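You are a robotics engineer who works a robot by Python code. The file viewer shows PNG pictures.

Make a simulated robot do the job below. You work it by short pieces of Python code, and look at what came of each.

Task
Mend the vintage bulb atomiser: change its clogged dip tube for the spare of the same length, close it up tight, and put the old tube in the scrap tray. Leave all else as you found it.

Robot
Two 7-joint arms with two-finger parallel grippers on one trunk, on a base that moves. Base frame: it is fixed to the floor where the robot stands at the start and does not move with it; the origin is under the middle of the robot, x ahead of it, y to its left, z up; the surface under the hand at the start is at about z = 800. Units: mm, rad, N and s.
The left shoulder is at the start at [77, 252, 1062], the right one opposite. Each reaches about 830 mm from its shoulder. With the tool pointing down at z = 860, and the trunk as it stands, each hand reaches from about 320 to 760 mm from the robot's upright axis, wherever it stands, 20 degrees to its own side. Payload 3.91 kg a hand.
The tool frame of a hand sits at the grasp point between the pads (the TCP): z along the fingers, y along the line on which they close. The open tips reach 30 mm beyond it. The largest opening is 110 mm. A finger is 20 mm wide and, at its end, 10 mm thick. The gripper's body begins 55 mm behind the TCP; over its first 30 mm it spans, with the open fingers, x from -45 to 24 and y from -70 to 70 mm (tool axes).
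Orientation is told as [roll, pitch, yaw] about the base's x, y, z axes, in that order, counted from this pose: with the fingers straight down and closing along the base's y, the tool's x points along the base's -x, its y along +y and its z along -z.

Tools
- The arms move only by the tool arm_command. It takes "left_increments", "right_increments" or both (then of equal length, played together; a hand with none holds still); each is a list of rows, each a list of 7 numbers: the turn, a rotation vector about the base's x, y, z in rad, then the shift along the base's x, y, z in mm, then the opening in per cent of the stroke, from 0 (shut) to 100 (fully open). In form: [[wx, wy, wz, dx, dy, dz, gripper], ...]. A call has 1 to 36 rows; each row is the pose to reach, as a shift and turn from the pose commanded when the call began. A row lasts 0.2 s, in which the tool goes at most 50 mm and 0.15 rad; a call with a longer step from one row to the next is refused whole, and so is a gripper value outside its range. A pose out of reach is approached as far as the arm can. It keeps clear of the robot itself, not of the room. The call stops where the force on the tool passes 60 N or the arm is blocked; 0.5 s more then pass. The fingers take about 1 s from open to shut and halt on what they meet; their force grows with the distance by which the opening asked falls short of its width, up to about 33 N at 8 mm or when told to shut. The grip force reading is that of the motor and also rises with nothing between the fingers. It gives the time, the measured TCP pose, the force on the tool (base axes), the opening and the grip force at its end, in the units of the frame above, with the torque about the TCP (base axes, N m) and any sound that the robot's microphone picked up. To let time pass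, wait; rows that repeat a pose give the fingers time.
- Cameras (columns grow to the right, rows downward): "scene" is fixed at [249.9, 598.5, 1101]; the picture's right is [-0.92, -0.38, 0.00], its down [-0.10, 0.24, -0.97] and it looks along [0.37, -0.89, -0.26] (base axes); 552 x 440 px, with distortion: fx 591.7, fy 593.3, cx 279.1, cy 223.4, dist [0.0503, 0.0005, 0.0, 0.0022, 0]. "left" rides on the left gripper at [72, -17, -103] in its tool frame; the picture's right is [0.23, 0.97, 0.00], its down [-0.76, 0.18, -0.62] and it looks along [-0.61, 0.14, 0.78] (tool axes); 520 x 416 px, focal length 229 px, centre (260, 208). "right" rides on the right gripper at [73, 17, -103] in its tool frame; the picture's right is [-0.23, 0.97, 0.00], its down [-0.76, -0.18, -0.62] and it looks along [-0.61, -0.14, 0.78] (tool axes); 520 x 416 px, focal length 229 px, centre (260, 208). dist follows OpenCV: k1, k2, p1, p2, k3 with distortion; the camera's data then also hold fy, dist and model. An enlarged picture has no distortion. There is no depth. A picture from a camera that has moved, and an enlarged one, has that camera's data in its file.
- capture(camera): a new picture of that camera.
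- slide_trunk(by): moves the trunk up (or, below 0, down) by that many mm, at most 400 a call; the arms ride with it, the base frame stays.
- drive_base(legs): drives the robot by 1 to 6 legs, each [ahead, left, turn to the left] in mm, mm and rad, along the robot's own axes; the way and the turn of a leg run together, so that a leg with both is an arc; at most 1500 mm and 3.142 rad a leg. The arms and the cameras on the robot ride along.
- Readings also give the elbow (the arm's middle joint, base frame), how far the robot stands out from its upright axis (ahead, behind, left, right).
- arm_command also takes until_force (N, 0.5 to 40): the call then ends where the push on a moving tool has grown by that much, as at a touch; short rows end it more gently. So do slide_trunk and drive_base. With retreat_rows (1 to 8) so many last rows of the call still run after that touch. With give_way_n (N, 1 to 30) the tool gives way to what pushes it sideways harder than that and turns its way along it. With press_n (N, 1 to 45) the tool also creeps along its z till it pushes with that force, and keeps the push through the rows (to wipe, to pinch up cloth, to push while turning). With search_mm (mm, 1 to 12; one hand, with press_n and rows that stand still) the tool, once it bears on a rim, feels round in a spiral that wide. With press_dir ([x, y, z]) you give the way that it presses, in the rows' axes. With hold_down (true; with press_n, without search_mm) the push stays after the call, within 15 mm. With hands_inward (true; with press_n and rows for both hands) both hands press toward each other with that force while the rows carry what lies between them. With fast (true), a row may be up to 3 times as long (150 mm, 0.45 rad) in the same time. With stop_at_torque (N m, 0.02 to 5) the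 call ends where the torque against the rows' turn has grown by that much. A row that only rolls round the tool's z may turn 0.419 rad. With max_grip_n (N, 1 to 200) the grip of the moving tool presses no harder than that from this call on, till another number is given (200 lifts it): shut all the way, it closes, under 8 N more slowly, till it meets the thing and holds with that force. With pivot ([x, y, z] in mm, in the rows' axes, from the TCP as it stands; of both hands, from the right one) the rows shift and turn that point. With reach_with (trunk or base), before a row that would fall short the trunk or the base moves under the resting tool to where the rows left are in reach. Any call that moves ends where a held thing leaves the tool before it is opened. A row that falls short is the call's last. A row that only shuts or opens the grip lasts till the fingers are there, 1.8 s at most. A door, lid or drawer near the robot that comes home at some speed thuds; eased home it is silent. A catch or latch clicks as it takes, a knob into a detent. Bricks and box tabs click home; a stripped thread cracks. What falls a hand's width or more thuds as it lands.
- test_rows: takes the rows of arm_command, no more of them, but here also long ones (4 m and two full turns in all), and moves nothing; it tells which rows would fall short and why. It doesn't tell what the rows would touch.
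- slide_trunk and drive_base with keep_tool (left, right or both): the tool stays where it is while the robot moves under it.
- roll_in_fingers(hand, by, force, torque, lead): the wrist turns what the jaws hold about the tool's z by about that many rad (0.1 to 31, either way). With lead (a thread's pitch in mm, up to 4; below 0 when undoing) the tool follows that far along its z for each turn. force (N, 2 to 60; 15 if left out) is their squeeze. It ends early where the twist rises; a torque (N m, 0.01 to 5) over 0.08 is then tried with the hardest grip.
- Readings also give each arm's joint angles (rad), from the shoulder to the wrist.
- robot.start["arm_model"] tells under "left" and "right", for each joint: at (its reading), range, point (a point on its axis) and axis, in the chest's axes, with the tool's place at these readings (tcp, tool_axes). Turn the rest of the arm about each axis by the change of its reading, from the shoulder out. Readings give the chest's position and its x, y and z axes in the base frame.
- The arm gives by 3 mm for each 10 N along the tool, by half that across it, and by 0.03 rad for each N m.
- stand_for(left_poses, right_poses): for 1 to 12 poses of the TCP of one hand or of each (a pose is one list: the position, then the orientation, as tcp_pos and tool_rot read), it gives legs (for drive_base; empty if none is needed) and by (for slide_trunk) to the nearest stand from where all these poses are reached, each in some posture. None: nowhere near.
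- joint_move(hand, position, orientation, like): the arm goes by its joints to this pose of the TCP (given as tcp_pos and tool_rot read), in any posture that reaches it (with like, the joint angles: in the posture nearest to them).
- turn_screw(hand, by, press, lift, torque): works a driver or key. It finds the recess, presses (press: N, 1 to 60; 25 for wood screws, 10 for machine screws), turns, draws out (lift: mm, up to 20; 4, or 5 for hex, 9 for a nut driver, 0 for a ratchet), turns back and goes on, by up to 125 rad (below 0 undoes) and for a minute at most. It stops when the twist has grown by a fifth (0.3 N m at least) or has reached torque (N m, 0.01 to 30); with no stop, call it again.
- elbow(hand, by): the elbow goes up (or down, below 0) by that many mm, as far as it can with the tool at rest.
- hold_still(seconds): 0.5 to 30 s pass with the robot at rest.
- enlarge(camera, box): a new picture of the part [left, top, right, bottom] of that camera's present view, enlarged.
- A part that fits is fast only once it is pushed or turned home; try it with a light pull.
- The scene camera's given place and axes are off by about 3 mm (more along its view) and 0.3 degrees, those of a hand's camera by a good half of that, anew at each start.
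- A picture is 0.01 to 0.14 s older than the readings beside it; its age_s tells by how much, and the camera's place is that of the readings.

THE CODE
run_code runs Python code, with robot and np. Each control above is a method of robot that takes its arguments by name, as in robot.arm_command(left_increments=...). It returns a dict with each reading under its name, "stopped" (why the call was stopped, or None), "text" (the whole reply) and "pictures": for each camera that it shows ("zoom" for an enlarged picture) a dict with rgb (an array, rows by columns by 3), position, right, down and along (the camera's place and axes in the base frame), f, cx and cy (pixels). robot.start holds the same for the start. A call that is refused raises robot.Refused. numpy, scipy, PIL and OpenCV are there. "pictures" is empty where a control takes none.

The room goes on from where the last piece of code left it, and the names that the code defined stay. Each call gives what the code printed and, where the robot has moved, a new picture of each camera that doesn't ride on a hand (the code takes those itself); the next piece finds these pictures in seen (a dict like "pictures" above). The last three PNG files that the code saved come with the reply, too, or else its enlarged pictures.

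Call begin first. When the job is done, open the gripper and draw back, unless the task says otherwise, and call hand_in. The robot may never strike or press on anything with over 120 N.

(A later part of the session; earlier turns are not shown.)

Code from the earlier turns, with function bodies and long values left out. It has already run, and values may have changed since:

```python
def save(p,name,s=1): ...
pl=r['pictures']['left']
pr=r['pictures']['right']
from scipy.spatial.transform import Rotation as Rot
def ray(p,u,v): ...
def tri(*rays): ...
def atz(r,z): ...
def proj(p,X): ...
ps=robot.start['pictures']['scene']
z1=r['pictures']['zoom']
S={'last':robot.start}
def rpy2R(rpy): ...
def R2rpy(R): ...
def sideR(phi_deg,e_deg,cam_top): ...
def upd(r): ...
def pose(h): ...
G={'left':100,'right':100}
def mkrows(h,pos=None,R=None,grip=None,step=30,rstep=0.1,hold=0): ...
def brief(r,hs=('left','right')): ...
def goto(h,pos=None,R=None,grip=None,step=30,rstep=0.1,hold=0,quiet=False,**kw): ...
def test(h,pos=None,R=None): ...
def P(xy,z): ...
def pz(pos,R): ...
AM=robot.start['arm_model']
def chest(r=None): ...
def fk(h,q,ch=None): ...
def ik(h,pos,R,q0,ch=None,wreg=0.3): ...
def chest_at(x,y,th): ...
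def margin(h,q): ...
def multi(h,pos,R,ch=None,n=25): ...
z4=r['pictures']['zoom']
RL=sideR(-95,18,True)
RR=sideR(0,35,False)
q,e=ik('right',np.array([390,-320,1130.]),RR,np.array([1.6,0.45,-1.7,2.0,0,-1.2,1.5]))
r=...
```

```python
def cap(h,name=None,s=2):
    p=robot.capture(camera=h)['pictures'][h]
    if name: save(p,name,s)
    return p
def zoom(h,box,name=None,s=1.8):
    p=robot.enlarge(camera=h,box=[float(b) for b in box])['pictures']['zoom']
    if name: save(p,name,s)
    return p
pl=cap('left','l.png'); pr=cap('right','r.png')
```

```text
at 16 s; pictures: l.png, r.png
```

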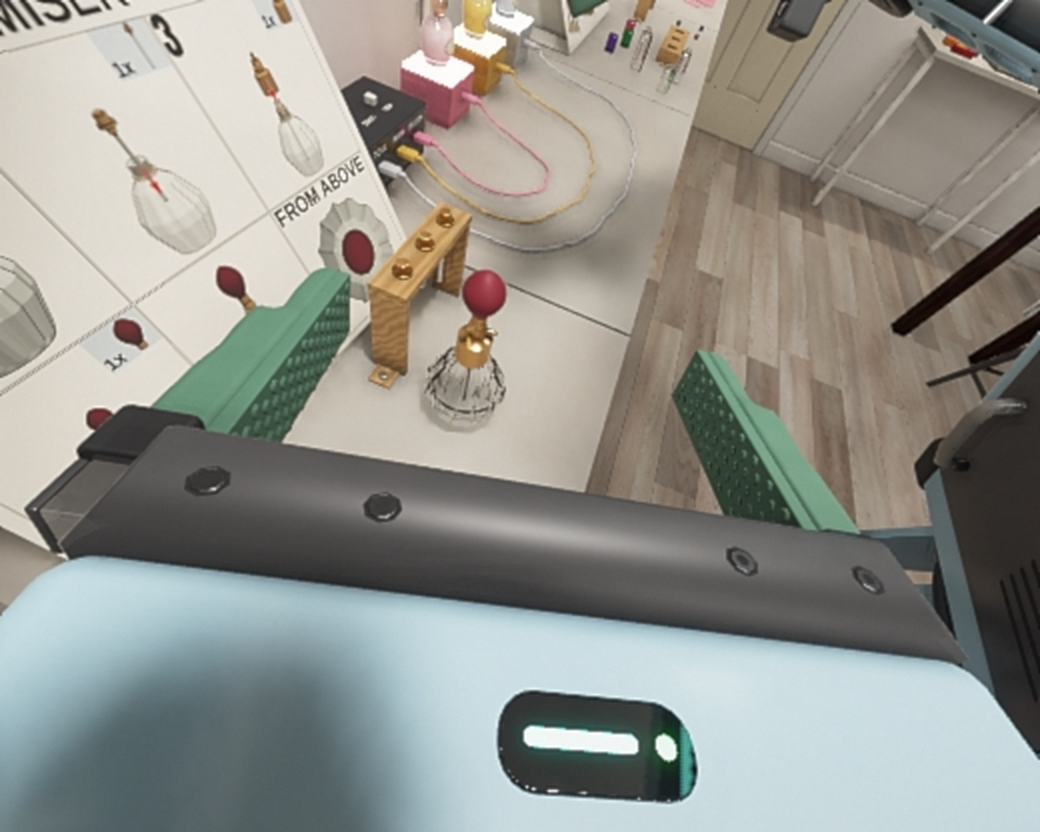

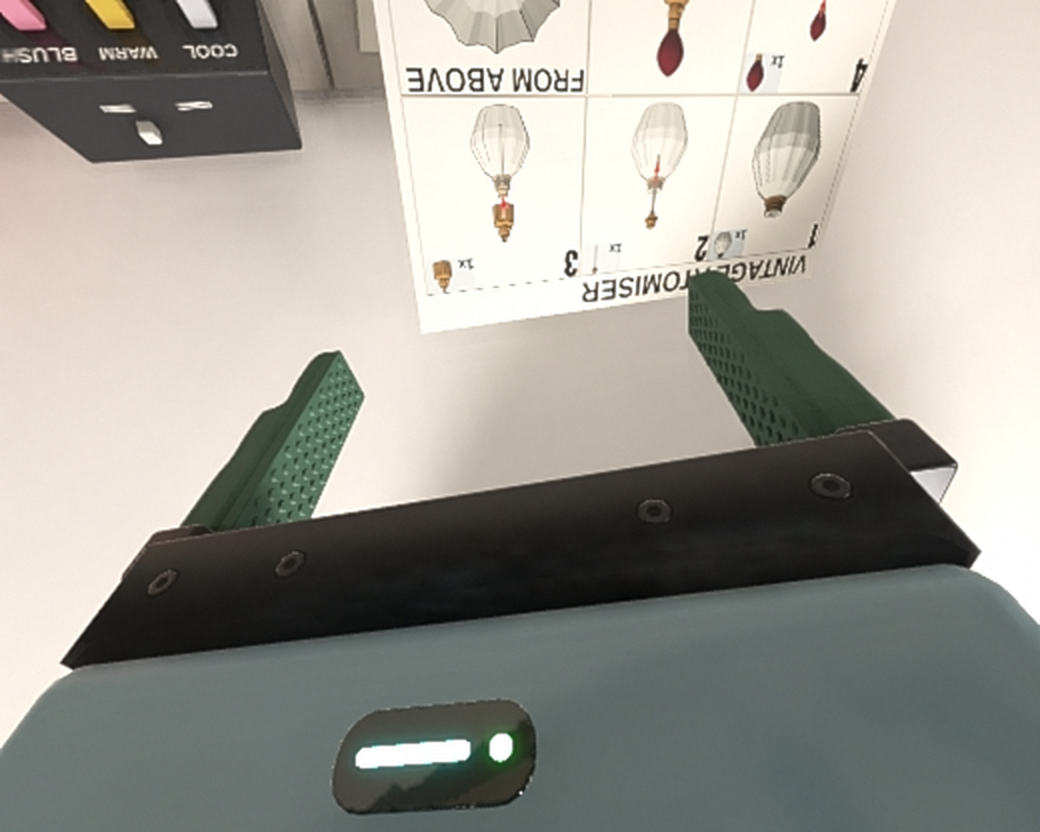

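```python
tp=[375,-275,950]; RR=sideR(-5,35,False)
test('right',tp,RR)
r=goto('right',tp,RR); print(r['right_joint angles'],r['right_elbow'])
pl=cap('left','l.png'); pr=cap('right','r.png')
u=proj(pl,np.array(tp)-70*RR[:,2]); print(u)
zl=zoom('left',[u[0]-100,max(0,u[1]-80),u[0]+100,max(0,u[1]-80)+160],'z.png')
```

```text
every row is in reach
t 17.9 stopped: None
  right pos [375.2, -274.7, 950.3] rot [-0.001, -0.963, -0.084] F [1.1, -0.2, -0.4] T [0.01, -0.03, 0.04] w 110.1 g 0.2
[1.587, 0.815, -1.496, 2.304, 0.288, -1.286, 1.342] [61.9, -528.5, 1062.2]
[313.65 102.26]
at 18 s; pictures: scene, l.png, r.png, z.png
```

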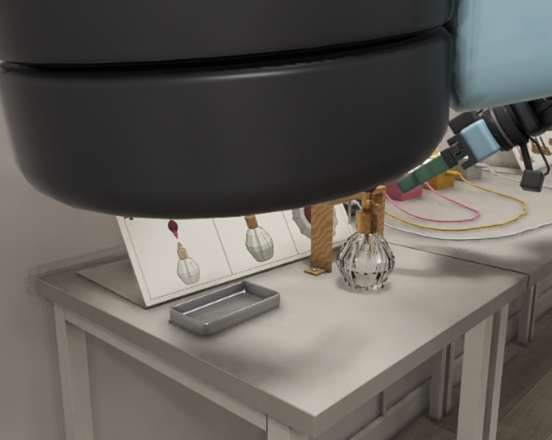

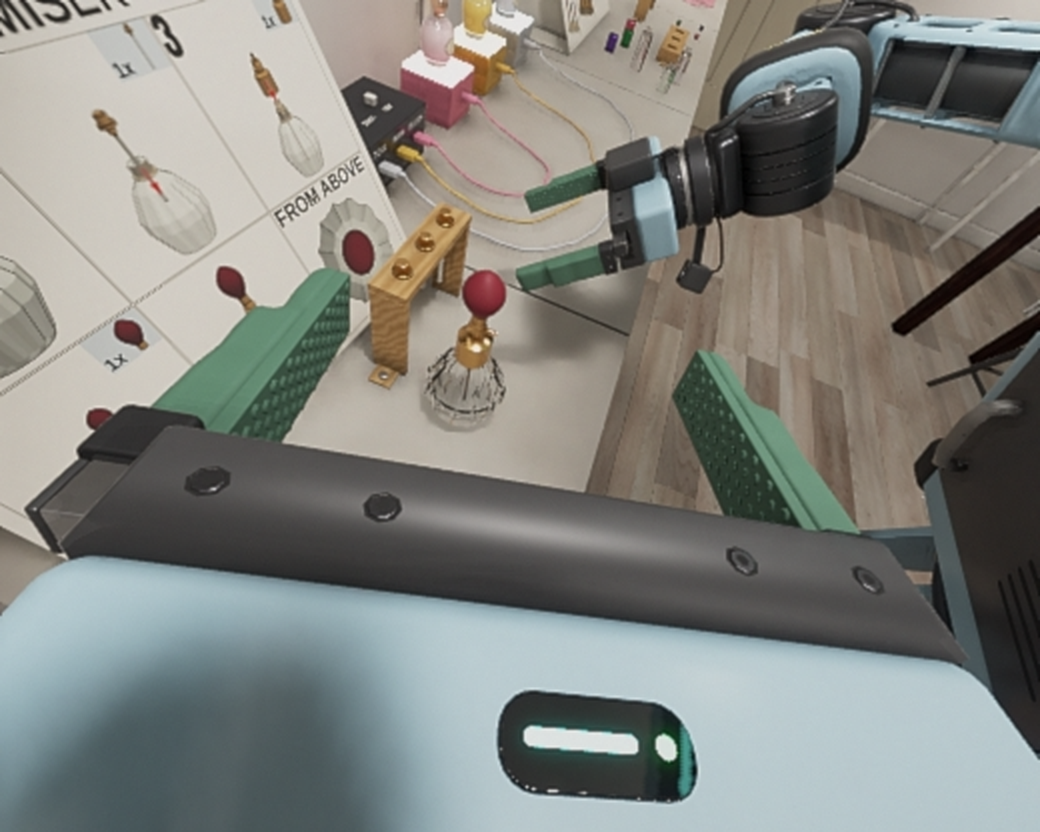

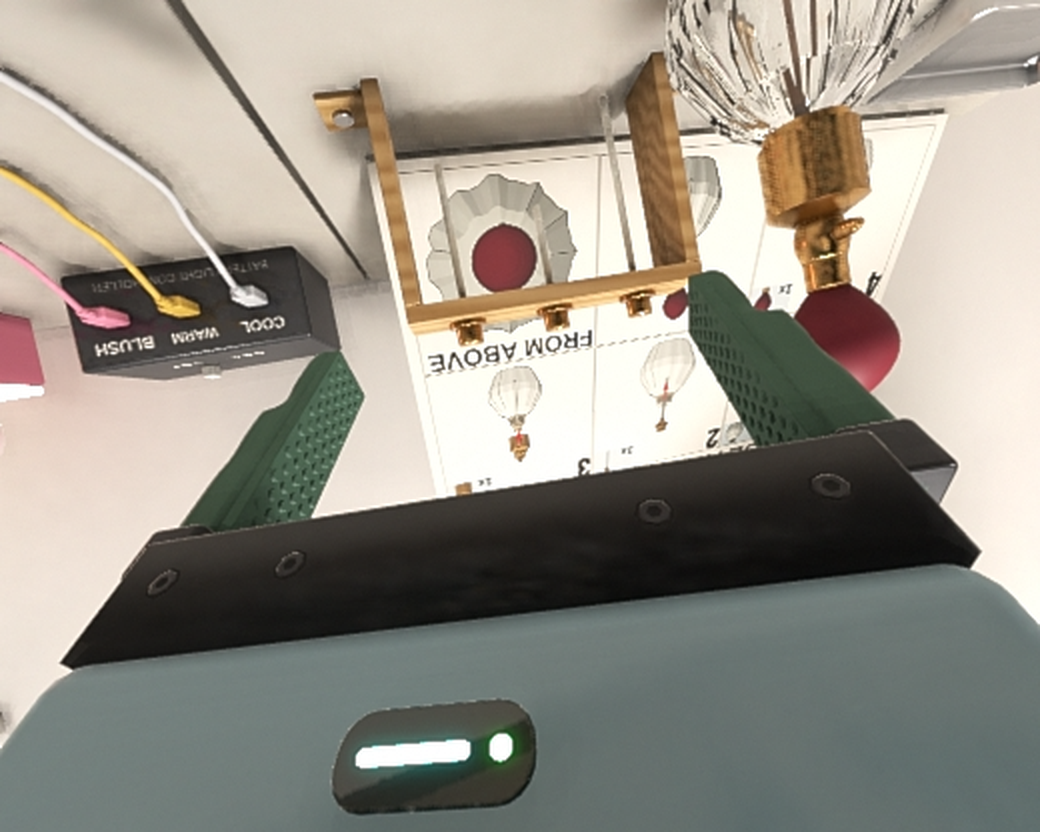

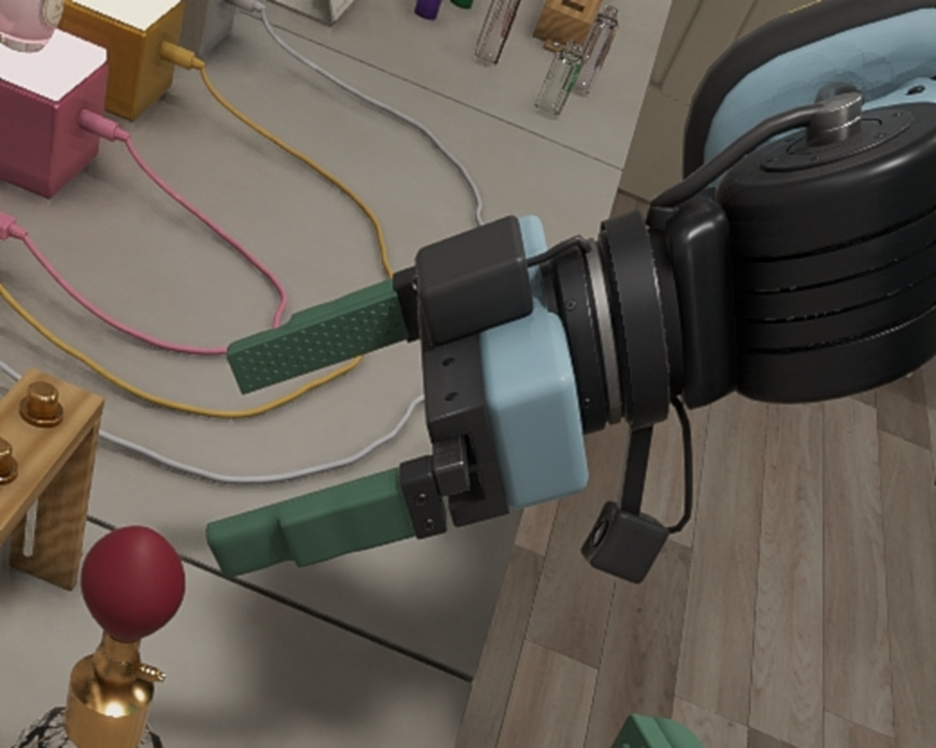

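```python
za=zoom('right',[170,25,370,185],'z1.png',2)
zb=zoom('left',[170,90,270,170],'z2.png',2)
zc=zoom('scene',[390,90,550,218],'z3.png',1.8)
```

```text
at 18 s; pictures: z1.png, z2.png, z3.png
```

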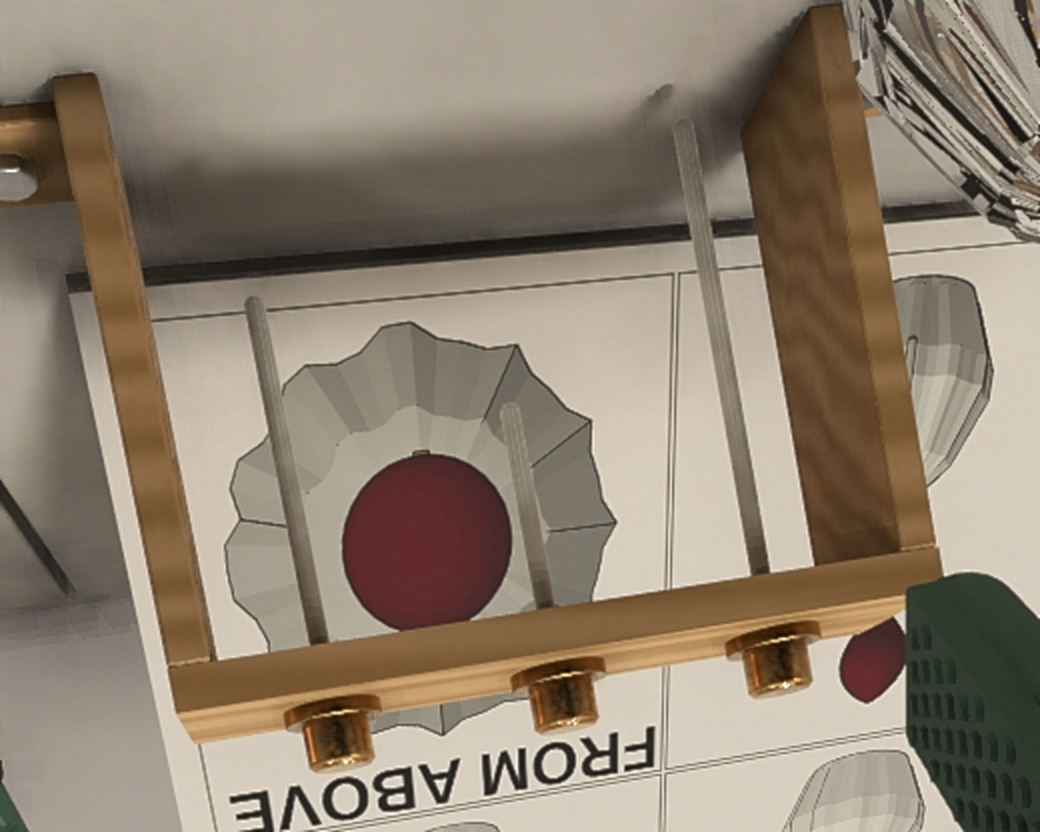

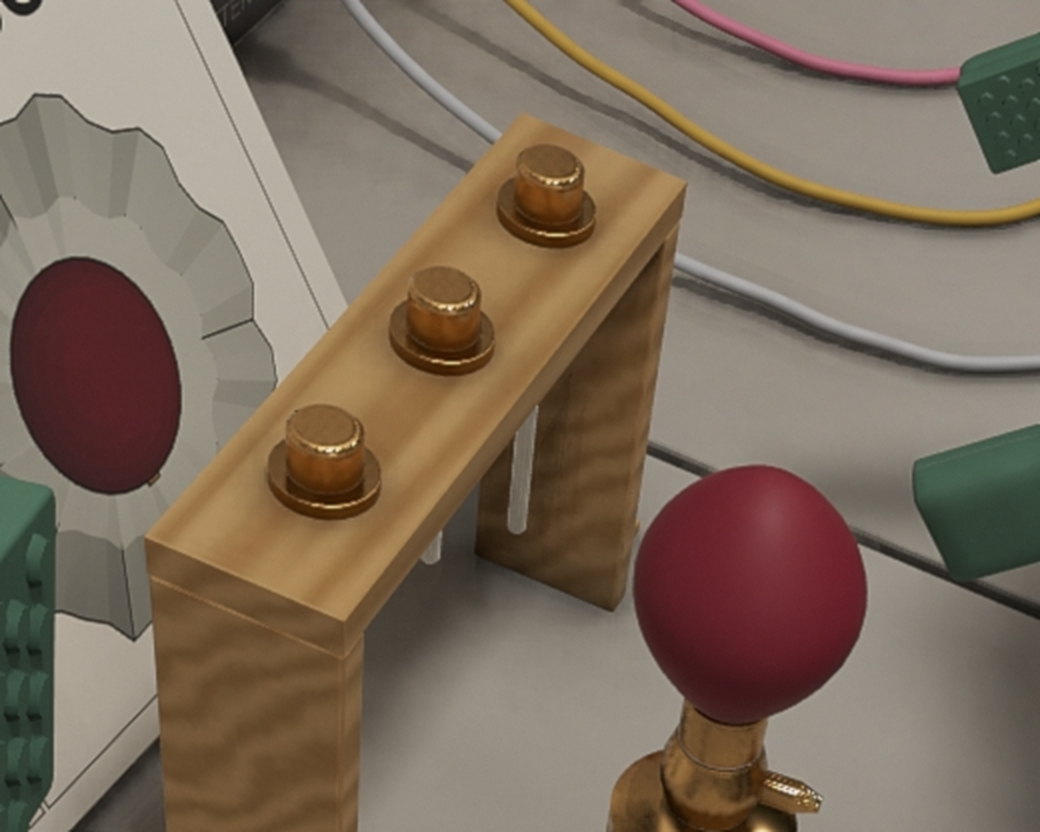

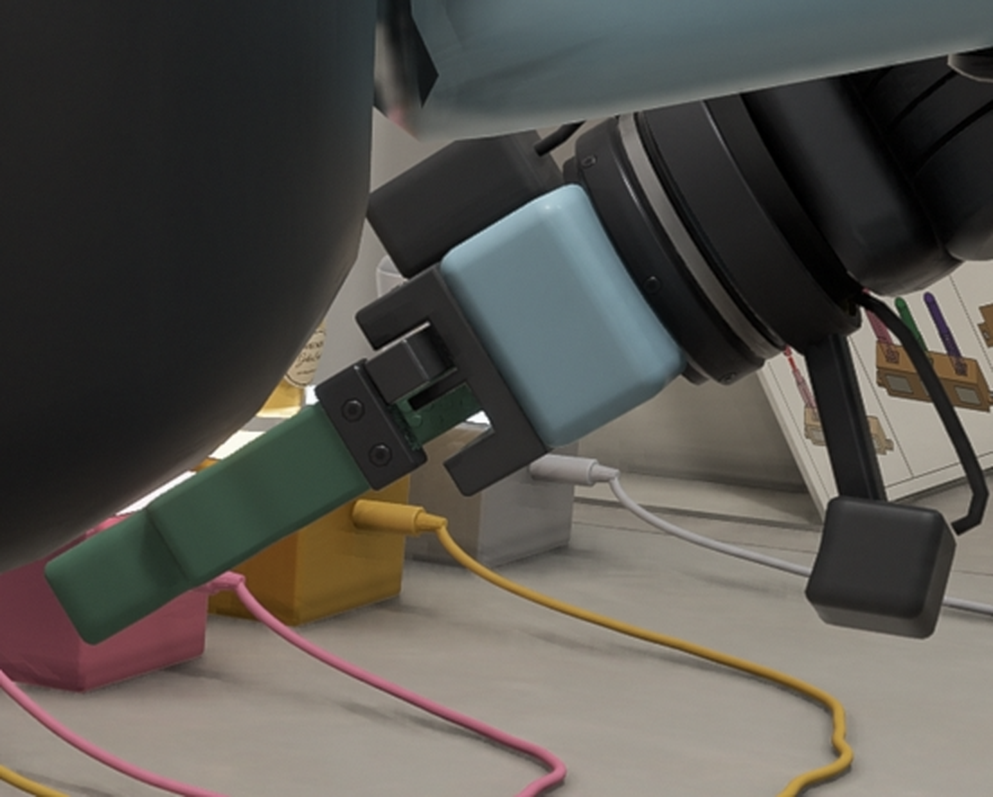

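```python
def ry(p,u,v,s): return ray(p,(u+0.5)/s-0.5,(v+0.5)/s-0.5)
def onaxis(r,xy):
    o,d=r; t=((np.array(xy)-o[:2])@d[:2])/(d[:2]@d[:2]); X=o+t*d
    return X[2], float(np.cross(d[:2]/np.linalg.norm(d[:2]),X[:2]-np.array(xy)))
K={}
for n,a,b,t in [('R',(343,765),(551,163),(253,297)),('M',(567,726),(445,287),(510,404)),('L',(780,690),(325,427),(683,121))]:
    X,e=tri(ry(za,*a,2),ry(zb,*b,2)); K[n]=X
    zt,off=onaxis(ry(za,*t,2),X[:2]); print(n,X,e,'tip z',round(zt,1),round(off,1),'overall',round(X[2]-zt,1))
zd=zoom('right',[340,30,480,200],'z1.png',2)
ze=zoom('left',[190,125,290,220],'z2.png',2)
print(zd['rgb'].shape,ze['rgb'].shape)
```

```text
R [ 473.19 -315.93  920.25] [0.1, 0.1] tip z 830.0 0.1 overall 90.2
M [ 488.91 -273.44  920.27] [0.0, 0.0] tip z 856.4 0.4 overall 63.9
L [ 504.67 -230.98  920.42] [0.1, 0.1] tip z 806.2 0.4 overall 114.3
(416, 520, 3) (416, 520, 3)
at 18 s; pictures: z1.png, z2.png
```

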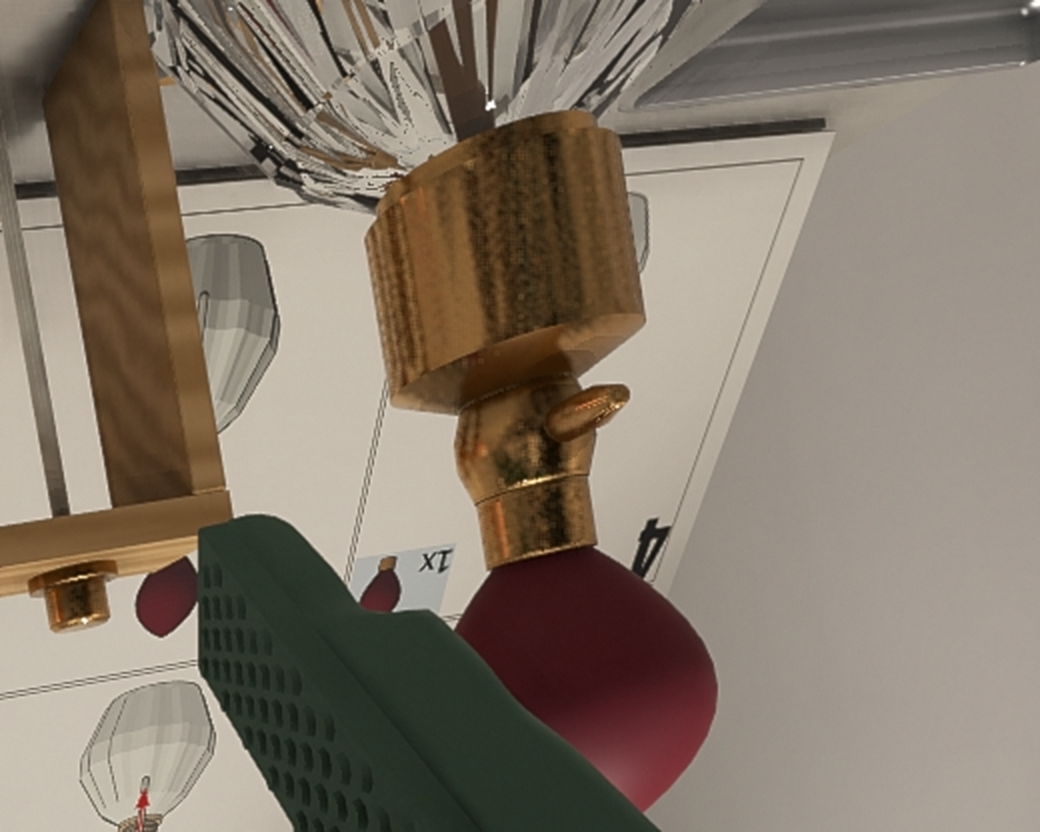

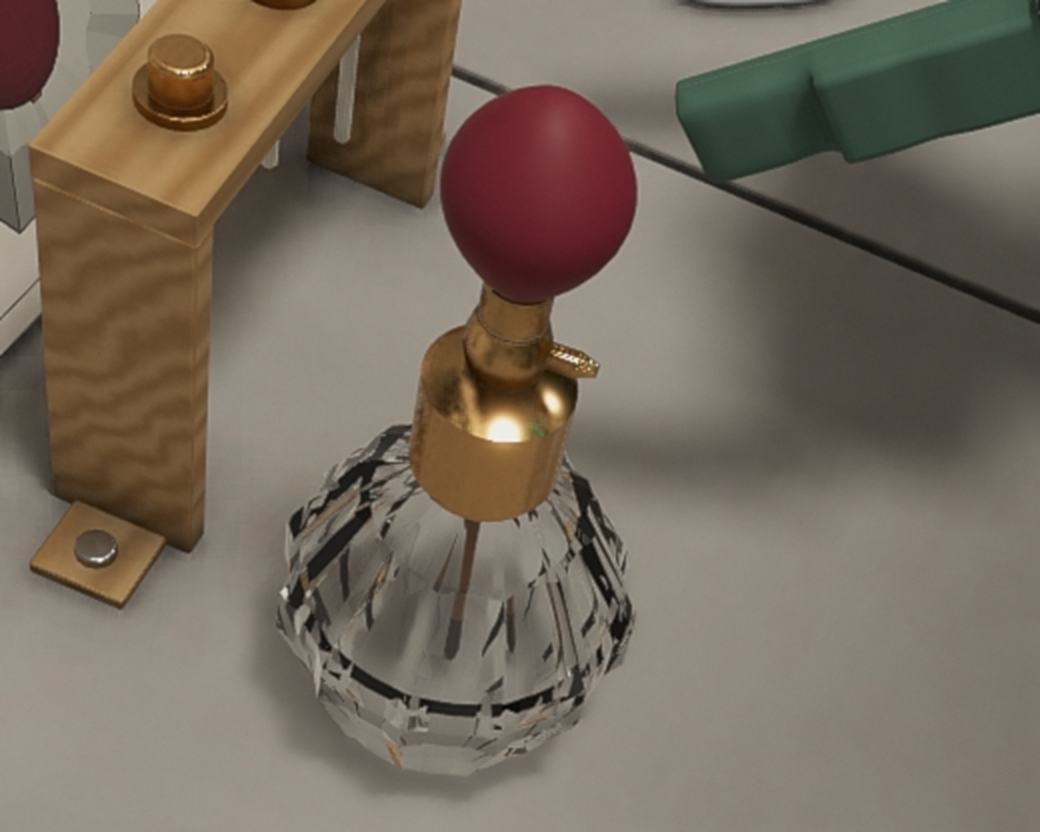

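```python
def bearing(p,l,r,s):
    o,a=ry(p,*l,s); _,b=ry(p,*r,s)
    a=a[:2]/np.linalg.norm(a[:2]); b=b[:2]/np.linalg.norm(b[:2])
    m=(a+b)/np.linalg.norm(a+b); return o[:2],m,np.arccos(a@b)/2
def axis2(*bs):
    A=np.zeros((2,2));c=np.zeros(2)
    for o,m,h in bs:
        M=np.eye(2)-np.outer(m,m);A+=M;c+=M@o
    x=np.linalg.solve(A,c); return x,[round(float(2*np.linalg.norm(x-o)*np.sin(h)),1) for o,m,h in bs]
print(axis2(bearing(zd,(366,237),(622,150),2),bearing(ze,(411,452),(562,465),2)))
print(axis2(bearing(zd,(391,398),(645,316),2),bearing(ze,(420,375),(577,398),2)))
print(axis2(bearing(zd,(480,520),(592,490),2),bearing(ze,(480,300),(552,308),2)))
Bx=axis2(bearing(zd,(391,398),(645,316),2),bearing(ze,(420,375),(577,398),2))[0]
for n,uv in [('collar bottom',(366,235)),('collar bottom',(622,147)),('collar top',(392,403)),('collar top',(646,318)),('ferrule bot',(477,503)),('ferrule top',(487,569))]:
    print(n,onaxis(ry(zd,*uv,2),Bx))
print('nozzle tip',tri(ry(zd,624,393,2),ry(ze,598,369,2)))
for n,uv in [('belt top',(783,345)),('belt bot',(779,425)),('belt top',(165,325)),('belt bot',(165,405)),('base',(270,655))]:
    print(n,onaxis(ry(z4,*uv,1.8),Bx))
for n,uv in [('collar bottom',(371,728)),('collar top',(374,548)),('bulbtop',(515,29))]:
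    print(n,onaxis(ry(z1,*uv,1.8),Bx))
print('table',tri(ry(za,96,73,2),ry(zb,616,609,2)),tri(ry(za,812,8,2),ry(ze,193,551,2)),tri(ry(za,842,5,2),ry(ze,193,551,2)))
```

```text
(array([ 435.34, -169.95]), [30.9, 30.7])
(array([ 435.8 , -169.89]), [30.9, 30.9])
(array([ 435.66, -169.8 ]), [13.7, 13.4])
collar bottom (np.float64(879.6621662334594), -15.337495761238705)
collar bottom (np.float64(881.7660391919198), 15.661335255805671)
collar top (np.float64(904.8753894438875), -15.437281305783635)
collar top (np.float64(904.6151739792597), 15.536287673681233)
ferrule bot (np.float64(922.6979048267928), -6.737819552300643)
ferrule top (np.float64(932.5606682554164), -6.776793498517429)
nozzle tip (array([ 418.04, -165.46,  916.12]), [0.4, 0.4])
belt top (np.float64(843.5397510696434), -37.595249830760665)
belt bot (np.float64(832.6611725704643), -37.630684010953686)
belt top (np.float64(842.3608411251537), 41.86488024118718)
belt bot (np.float64(831.3370690530971), 41.58714353882758)
base (np.float64(796.7609626903761), 26.882194231282483)
collar bottom (np.float64(880.9184459107561), 17.09412215014624)
collar top (np.float64(905.7770934598153), 17.52716854199407)
bulbtop (np.float64(975.6495696323494), 1.719315779621071)
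table (array([ 448.82, -328.44,  799.21]), [0.3, 0.3]) (array([ 498.2 , -203.1 ,  795.93]), [1.6, 1.6]) (array([ 497.2 , -199.13,  799.02]), [0.2, 0.2])
at 18 s; pictures: none, as the robot has not moved
```

```python
B=np.array([435.6,-169.9])
def axes(h,q):
    m=AM[h]; R=np.eye(3); out=[]
    for i in range(7):
        a=np.array(m['axis'][i]); a=a/np.linalg.norm(a); out.append(chest()[1]@R@a)
        R=R@Rot.from_rotvec(a*(q[i]-m['at'][i])).as_matrix()
    return np.array(out)
for h in ('right','left'):
    q=S['last'][h+'_joint angles']; print(h,axes(h,q)[5],fk(h,q)[2][3:])
for uv in [(385,72),(303,117),(268,160),(247,190),(590,75),(640,115),(685,155),(712,195)]:
    print(onaxis(ry(z4,*uv,1.8),B))
r=goto('left',[450,-40,960],RL); q=r['left_joint angles']; print(q,r['left_elbow'],axes('left',q)[5])
pl=cap('left','l.png')
```

```text
right [ 0.54 -0.27  0.8 ] [[  62.21 -526.22 1063.44]
 [ 129.87 -449.48 1054.81]
 [ 219.68 -260.88 1058.78]
 [ 264.66 -264.5  1027.31]]
left [ 0.67  0.18 -0.72] [[ 314.98  481.7  1121.49]
 [ 379.18  401.99 1131.38]
 [ 456.29  209.53 1156.62]
 [ 451.86  157.41 1139.76]]
(np.float64(877.4019380187078), 14.720257879673564)
(np.float64(871.0441042398421), 25.020545320913204)
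(np.float64(865.1287021089106), 29.343944884363363)
(np.float64(861.0038232117256), 31.93174725416396)
(np.float64(878.1190464087027), -11.346344493120046)
(np.float64(873.1407976095559), -17.89385385580873)
(np.float64(868.1528668847167), -23.81284914355323)
(np.float64(863.0332838052003), -27.466455302380872)
t 19.6 stopped: None
  left pos [450.3, -39.9, 960.2] rot [-0.003, 1.259, 1.482] F [-1.1, -0.2, 0.3] T [-0.02, 0.01, -0.01] w 109.7 g 0.0
[1.354, 0.99, -1.215, 1.95, -0.993, 0.466, -1.038] [344.4, 419.3, 1045.4] [ 0.53  0.22 -0.82]
at 20 s; pictures: scene, l.png
```

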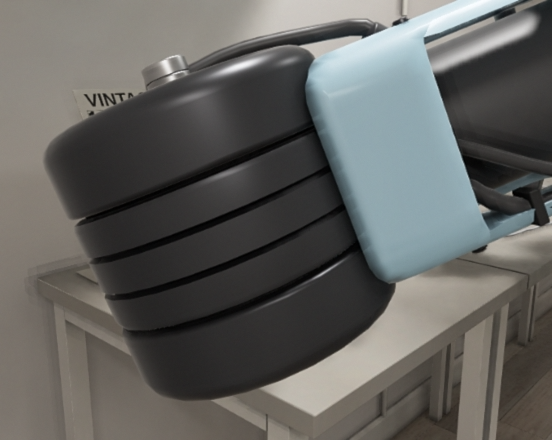

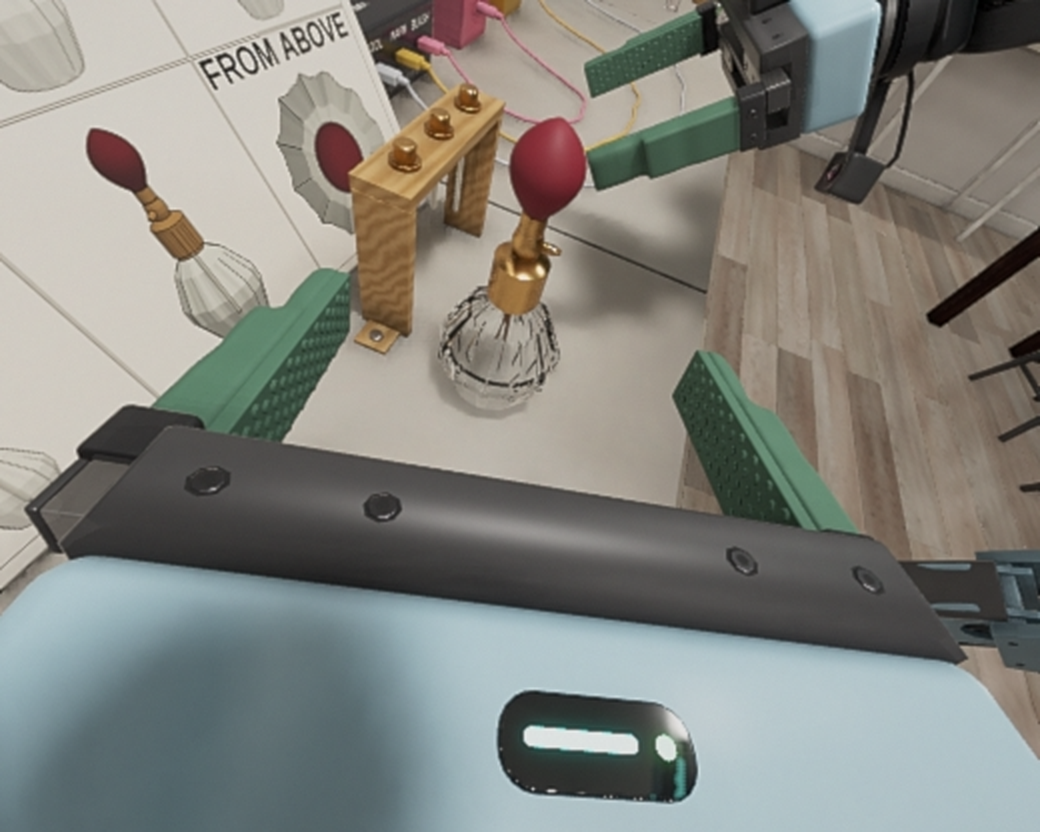

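```python
RH=sideR(-85,18,True); zH=RH[:,2]
PH=P(B,837.5)-10*zH
r=goto('left',PH-80*zH+[0,0,40],RH,grip=90)
r=goto('left',PH-60*zH,RH,step=15); print(r['left_joint angles'],r['left_elbow'])
pl=cap('left','l.png'); pr=cap('right','r.png')
```

```text
t 20.8 stopped: None
  left pos [429.2, -85.4, 905.2] rot [0.011, 1.255, 1.669] F [-0.6, 1.0, -0.2] T [0.03, 0.01, 0.0] w 98.9 g 0.0
t 22.1 stopped: None
  left pos [429.4, -104.2, 859.0] rot [0.014, 1.254, 1.674] F [-0.9, -0.1, 1.0] T [0.0, 0.0, -0.05] w 98.9 g 0.1
[1.557, 0.777, -1.782, 1.855, -1.262, -0.098, -0.759] [383.9, 355.9, 1045.5]
at 22 s; pictures: scene, l.png, r.png
```

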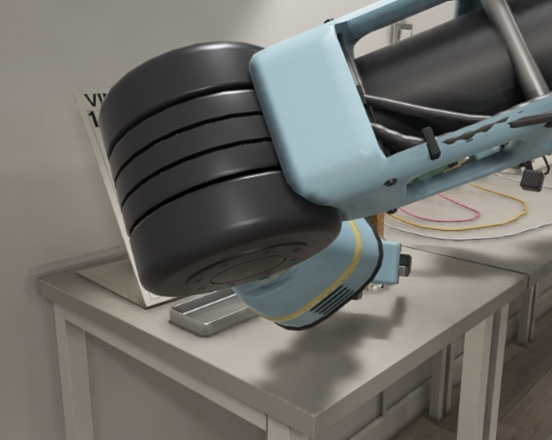

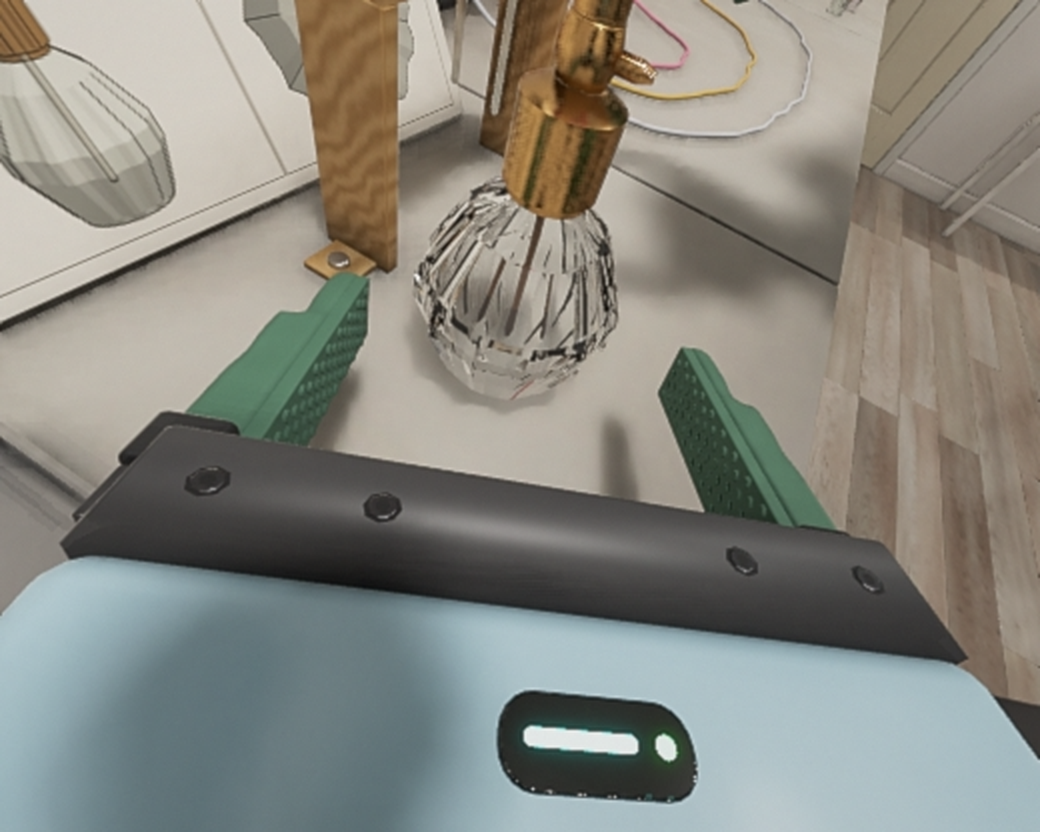

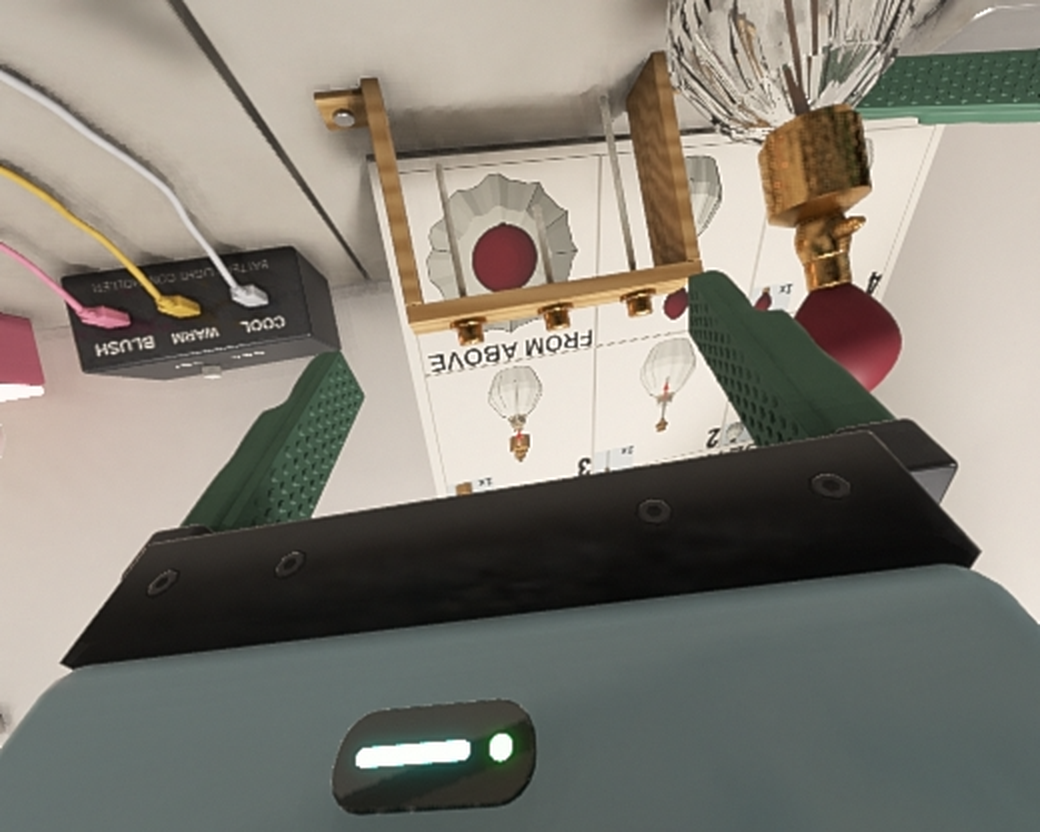

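```python
r=goto('left',PH,RH,grip=86,step=10,until_force=5)
r=upd(robot.hold_still(seconds=0.5)); brief(r)
pl=cap('left','l.png')
zl=zoom('left',[130,0,390,208],'z.png',2)
print(proj(zl,P(B,837))*2,proj(zl,P(B,880))*2,proj(zl,P(B,904.7))*2)
```

```text
t 24.8 stopped: None
  left pos [433.5, -159.1, 841.2] rot [-0.016, 1.259, 1.644] F [0.1, -0.7, -0.7] T [0.02, 0.01, -0.05] w 95.0 g 0.1
t 25.3 stopped: None
  left pos [433.5, -158.9, 841.2] rot [-0.018, 1.261, 1.643] F [0.6, 0.3, 0.4] T [0.04, 0.01, 0.02] w 95.0 g 0.0
  right pos [375.3, -275.2, 950.7] rot [0.003, -0.96, -0.083] F [0.0, 0.7, 0.2] T [0.01, -0.01, -0.05] w 110.1 g 0.1
[514.35 746.04] [596.01 505.82] [675.31 272.55]
at 25 s; pictures: scene, l.png, z.png
```

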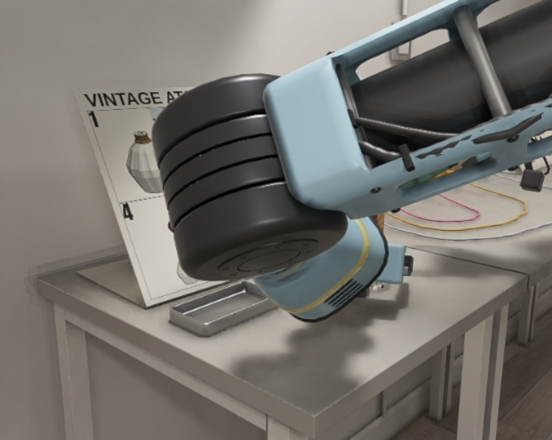

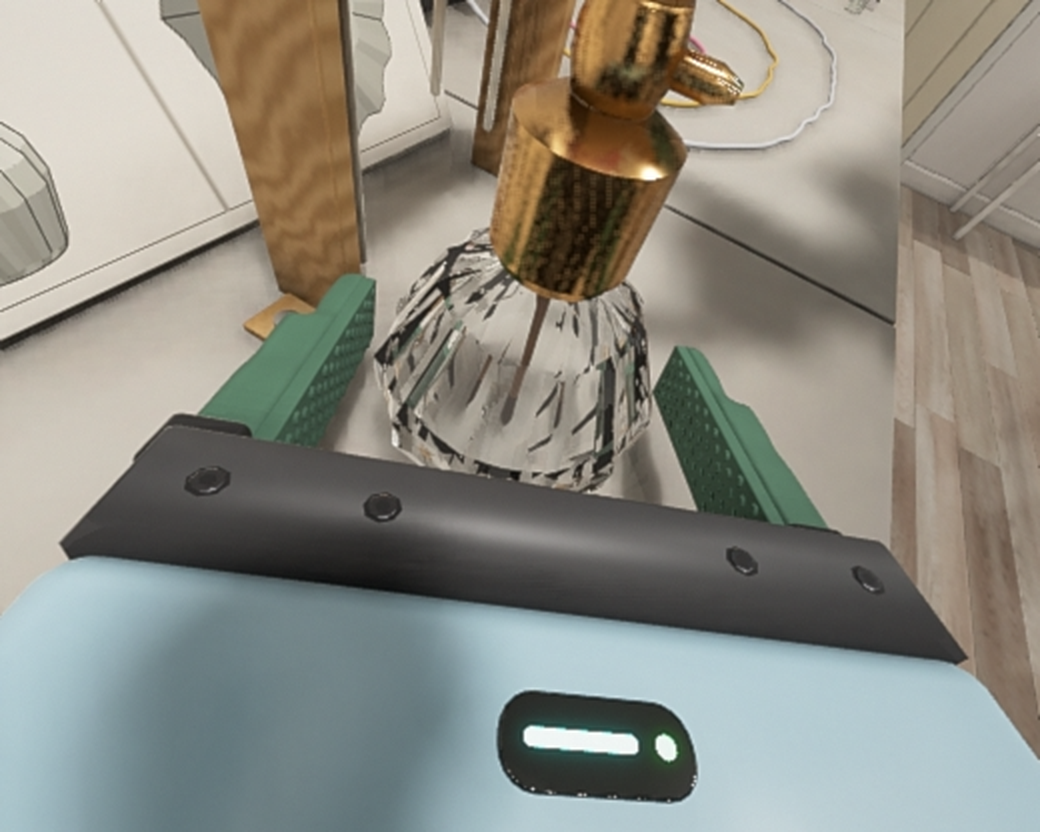

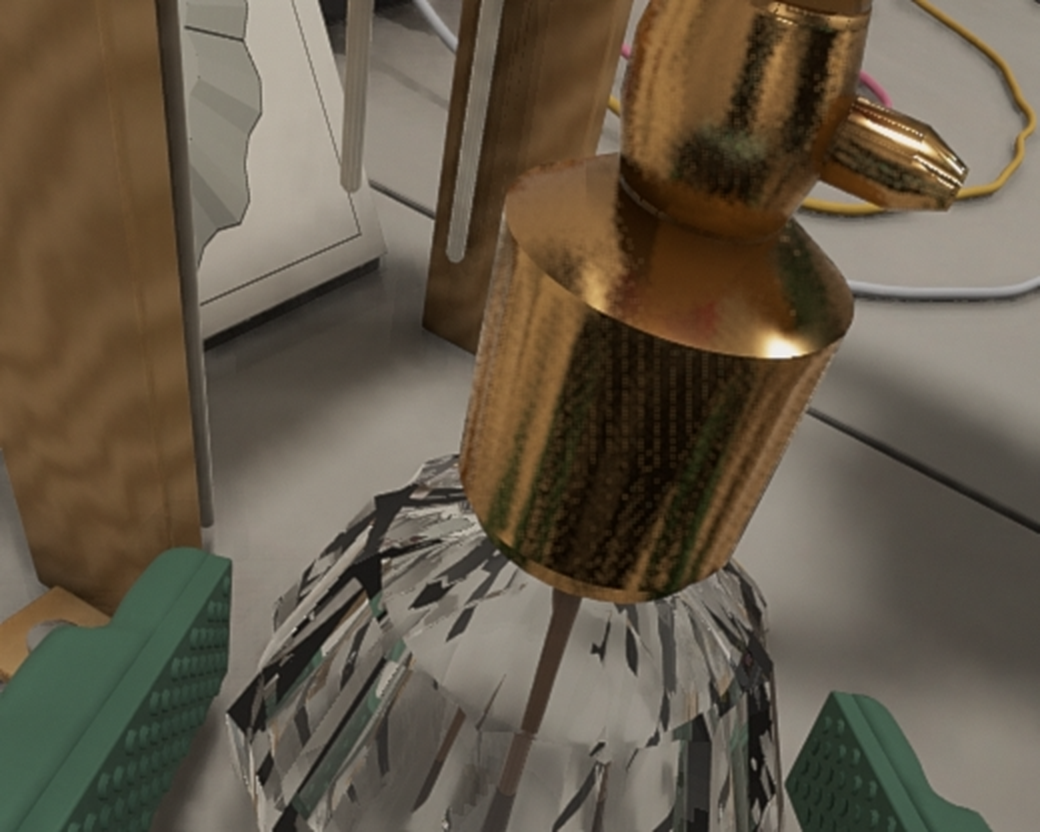

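```python
def rerr(h,R): return Rot.from_matrix(R@pose(h)[1].T).as_rotvec()
def rel(h,d=(0,0,0),w=(0,0,0),grip=None,n=1,hold=0,quiet=False,**kw):
    if grip is not None: G[h]=grip
    rows=[[float(v) for v in (*(np.array(w)*k/n),*(np.array(d)*k/n),G[h])] for k in range(1,n+1)]
    rows+=[rows[-1]]*hold
    r=upd(robot.arm_command(**{h+'_increments':rows},**kw))
    if not quiet: brief(r,(h,))
    return r
r=goto('left',PH,RH,hold=2); print(PH,rerr('left',RH)*1000)
r=rel('left',grip=0,hold=3,max_grip_n=6); print(r['text'][:300])
r=rel('left',grip=0,hold=3,max_grip_n=30)
zl=zoom('left',[130,0,390,208],'z.png',2)
```

```text
t 26.0 stopped: None
  left pos [435.1, -161.2, 840.1] rot [-0.008, 1.251, 1.639] F [0.1, 0.5, 0.3] T [0.0, -0.03, -0.01] w 95.0 g 0.1
[ 434.77 -160.43  840.59] [-5.81  2.05 11.46]
t 28.4 stopped: None
  left pos [434.7, -161.3, 840.0] rot [-0.008, 1.251, 1.641] F [0.4, 0.4, -0.3] T [0.03, -0.01, -0.01] w 78.3 g 6.7
time_s: 28.4
left_tcp_pos: [434.7, -161.3, 840.0]
left_tool_rot: [-0.008, 1.251, 1.641]
left_contact_force: [0.4, 0.4, -0.3]
left_mean force: [0.45, 0.1, -0.08]
left_wrist_torque: [0.03, -0.01, -0.01]
left_width: 78.3
left_grip_force: 6.7
left_joint angles: [1.55, 0.595, -1.785, 1.684, -1.225, -0.10
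t 29.3 stopped: None
  left pos [434.7, -161.3, 840.0] rot [-0.008, 1.251, 1.641] F [0.7, -0.2, -0.2] T [0.01, 0.0, -0.02] w 78.2 g 32.1
at 29 s; pictures: scene, z.png
```

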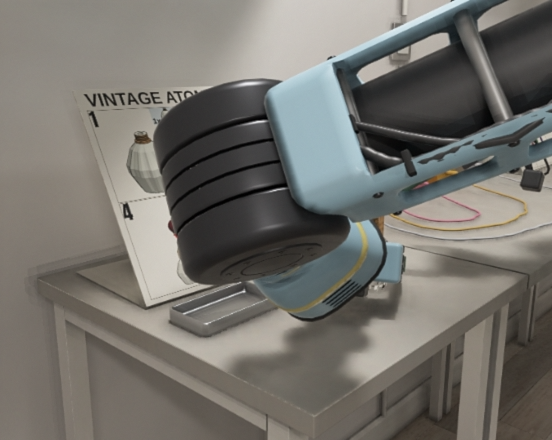

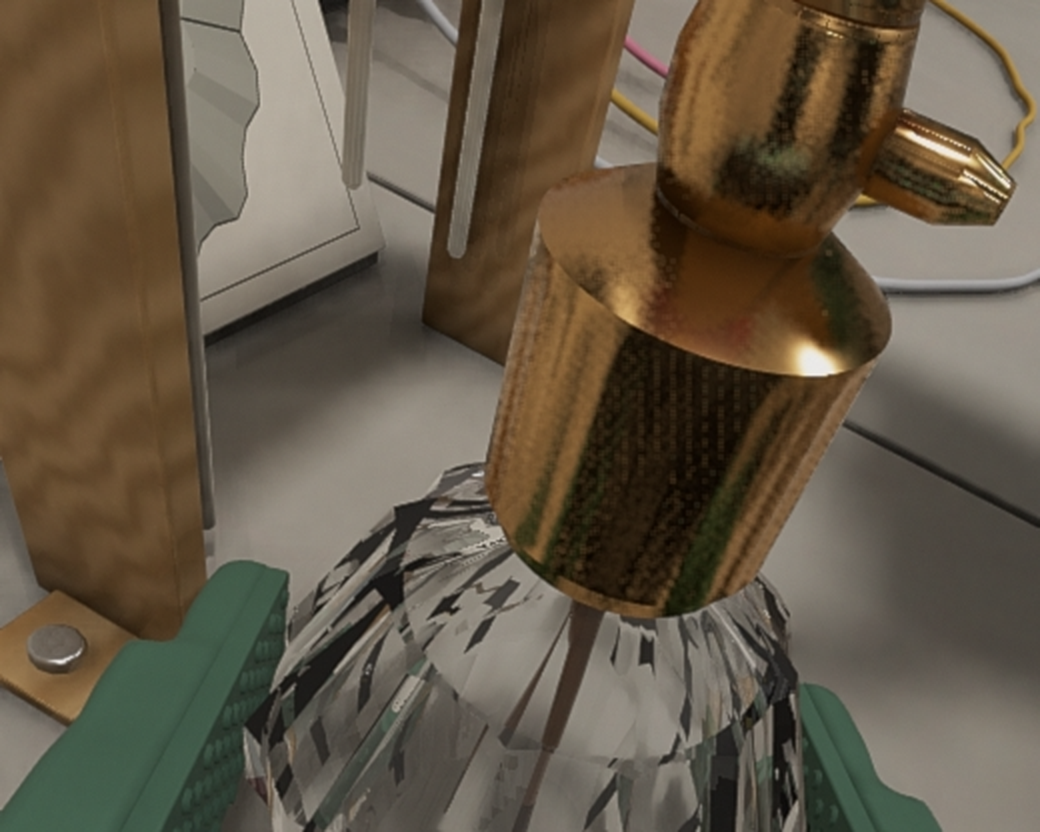

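```python
E=22; SH=8; ZC=892.3
def tpose(phi,z=None,back=0,Bc=None):
    R=sideR(phi,E,False); return P(B if Bc is None else Bc,ZC if z is None else z)-(SH+back)*R[:,2],R
p,R=tpose(35,back=65)
test('right',p,R)
r=goto('right',p,R,grip=50,step=15,hold=2); print(r['right_joint angles'],r['right_elbow'],rerr('right',R)*1000)
for phi in (5,10,15,20,60):
    print(phi); test('right',*tpose(phi))
pr=cap('right','r.png'); pl=cap('left','l.png')
```

```text
every row is in reach
t 31.4 stopped: None
  right pos [380.4, -208.7, 917.3] rot [-0.005, -1.187, 0.609] F [0.3, 0.0, -0.4] T [-0.01, -0.01, 0.03] w 54.7 g 0.1
[1.552, 0.885, -1.632, 2.126, 0.127, -0.384, 1.08] [40.0, -535.6, 1056.0] [1.43 1.22 6.5 ]
5
every row is in reach
10
every row is in reach
15
every row is in reach
20
every row is in reach
60
every row is in reach
at 31 s; pictures: scene, r.png, l.png
```

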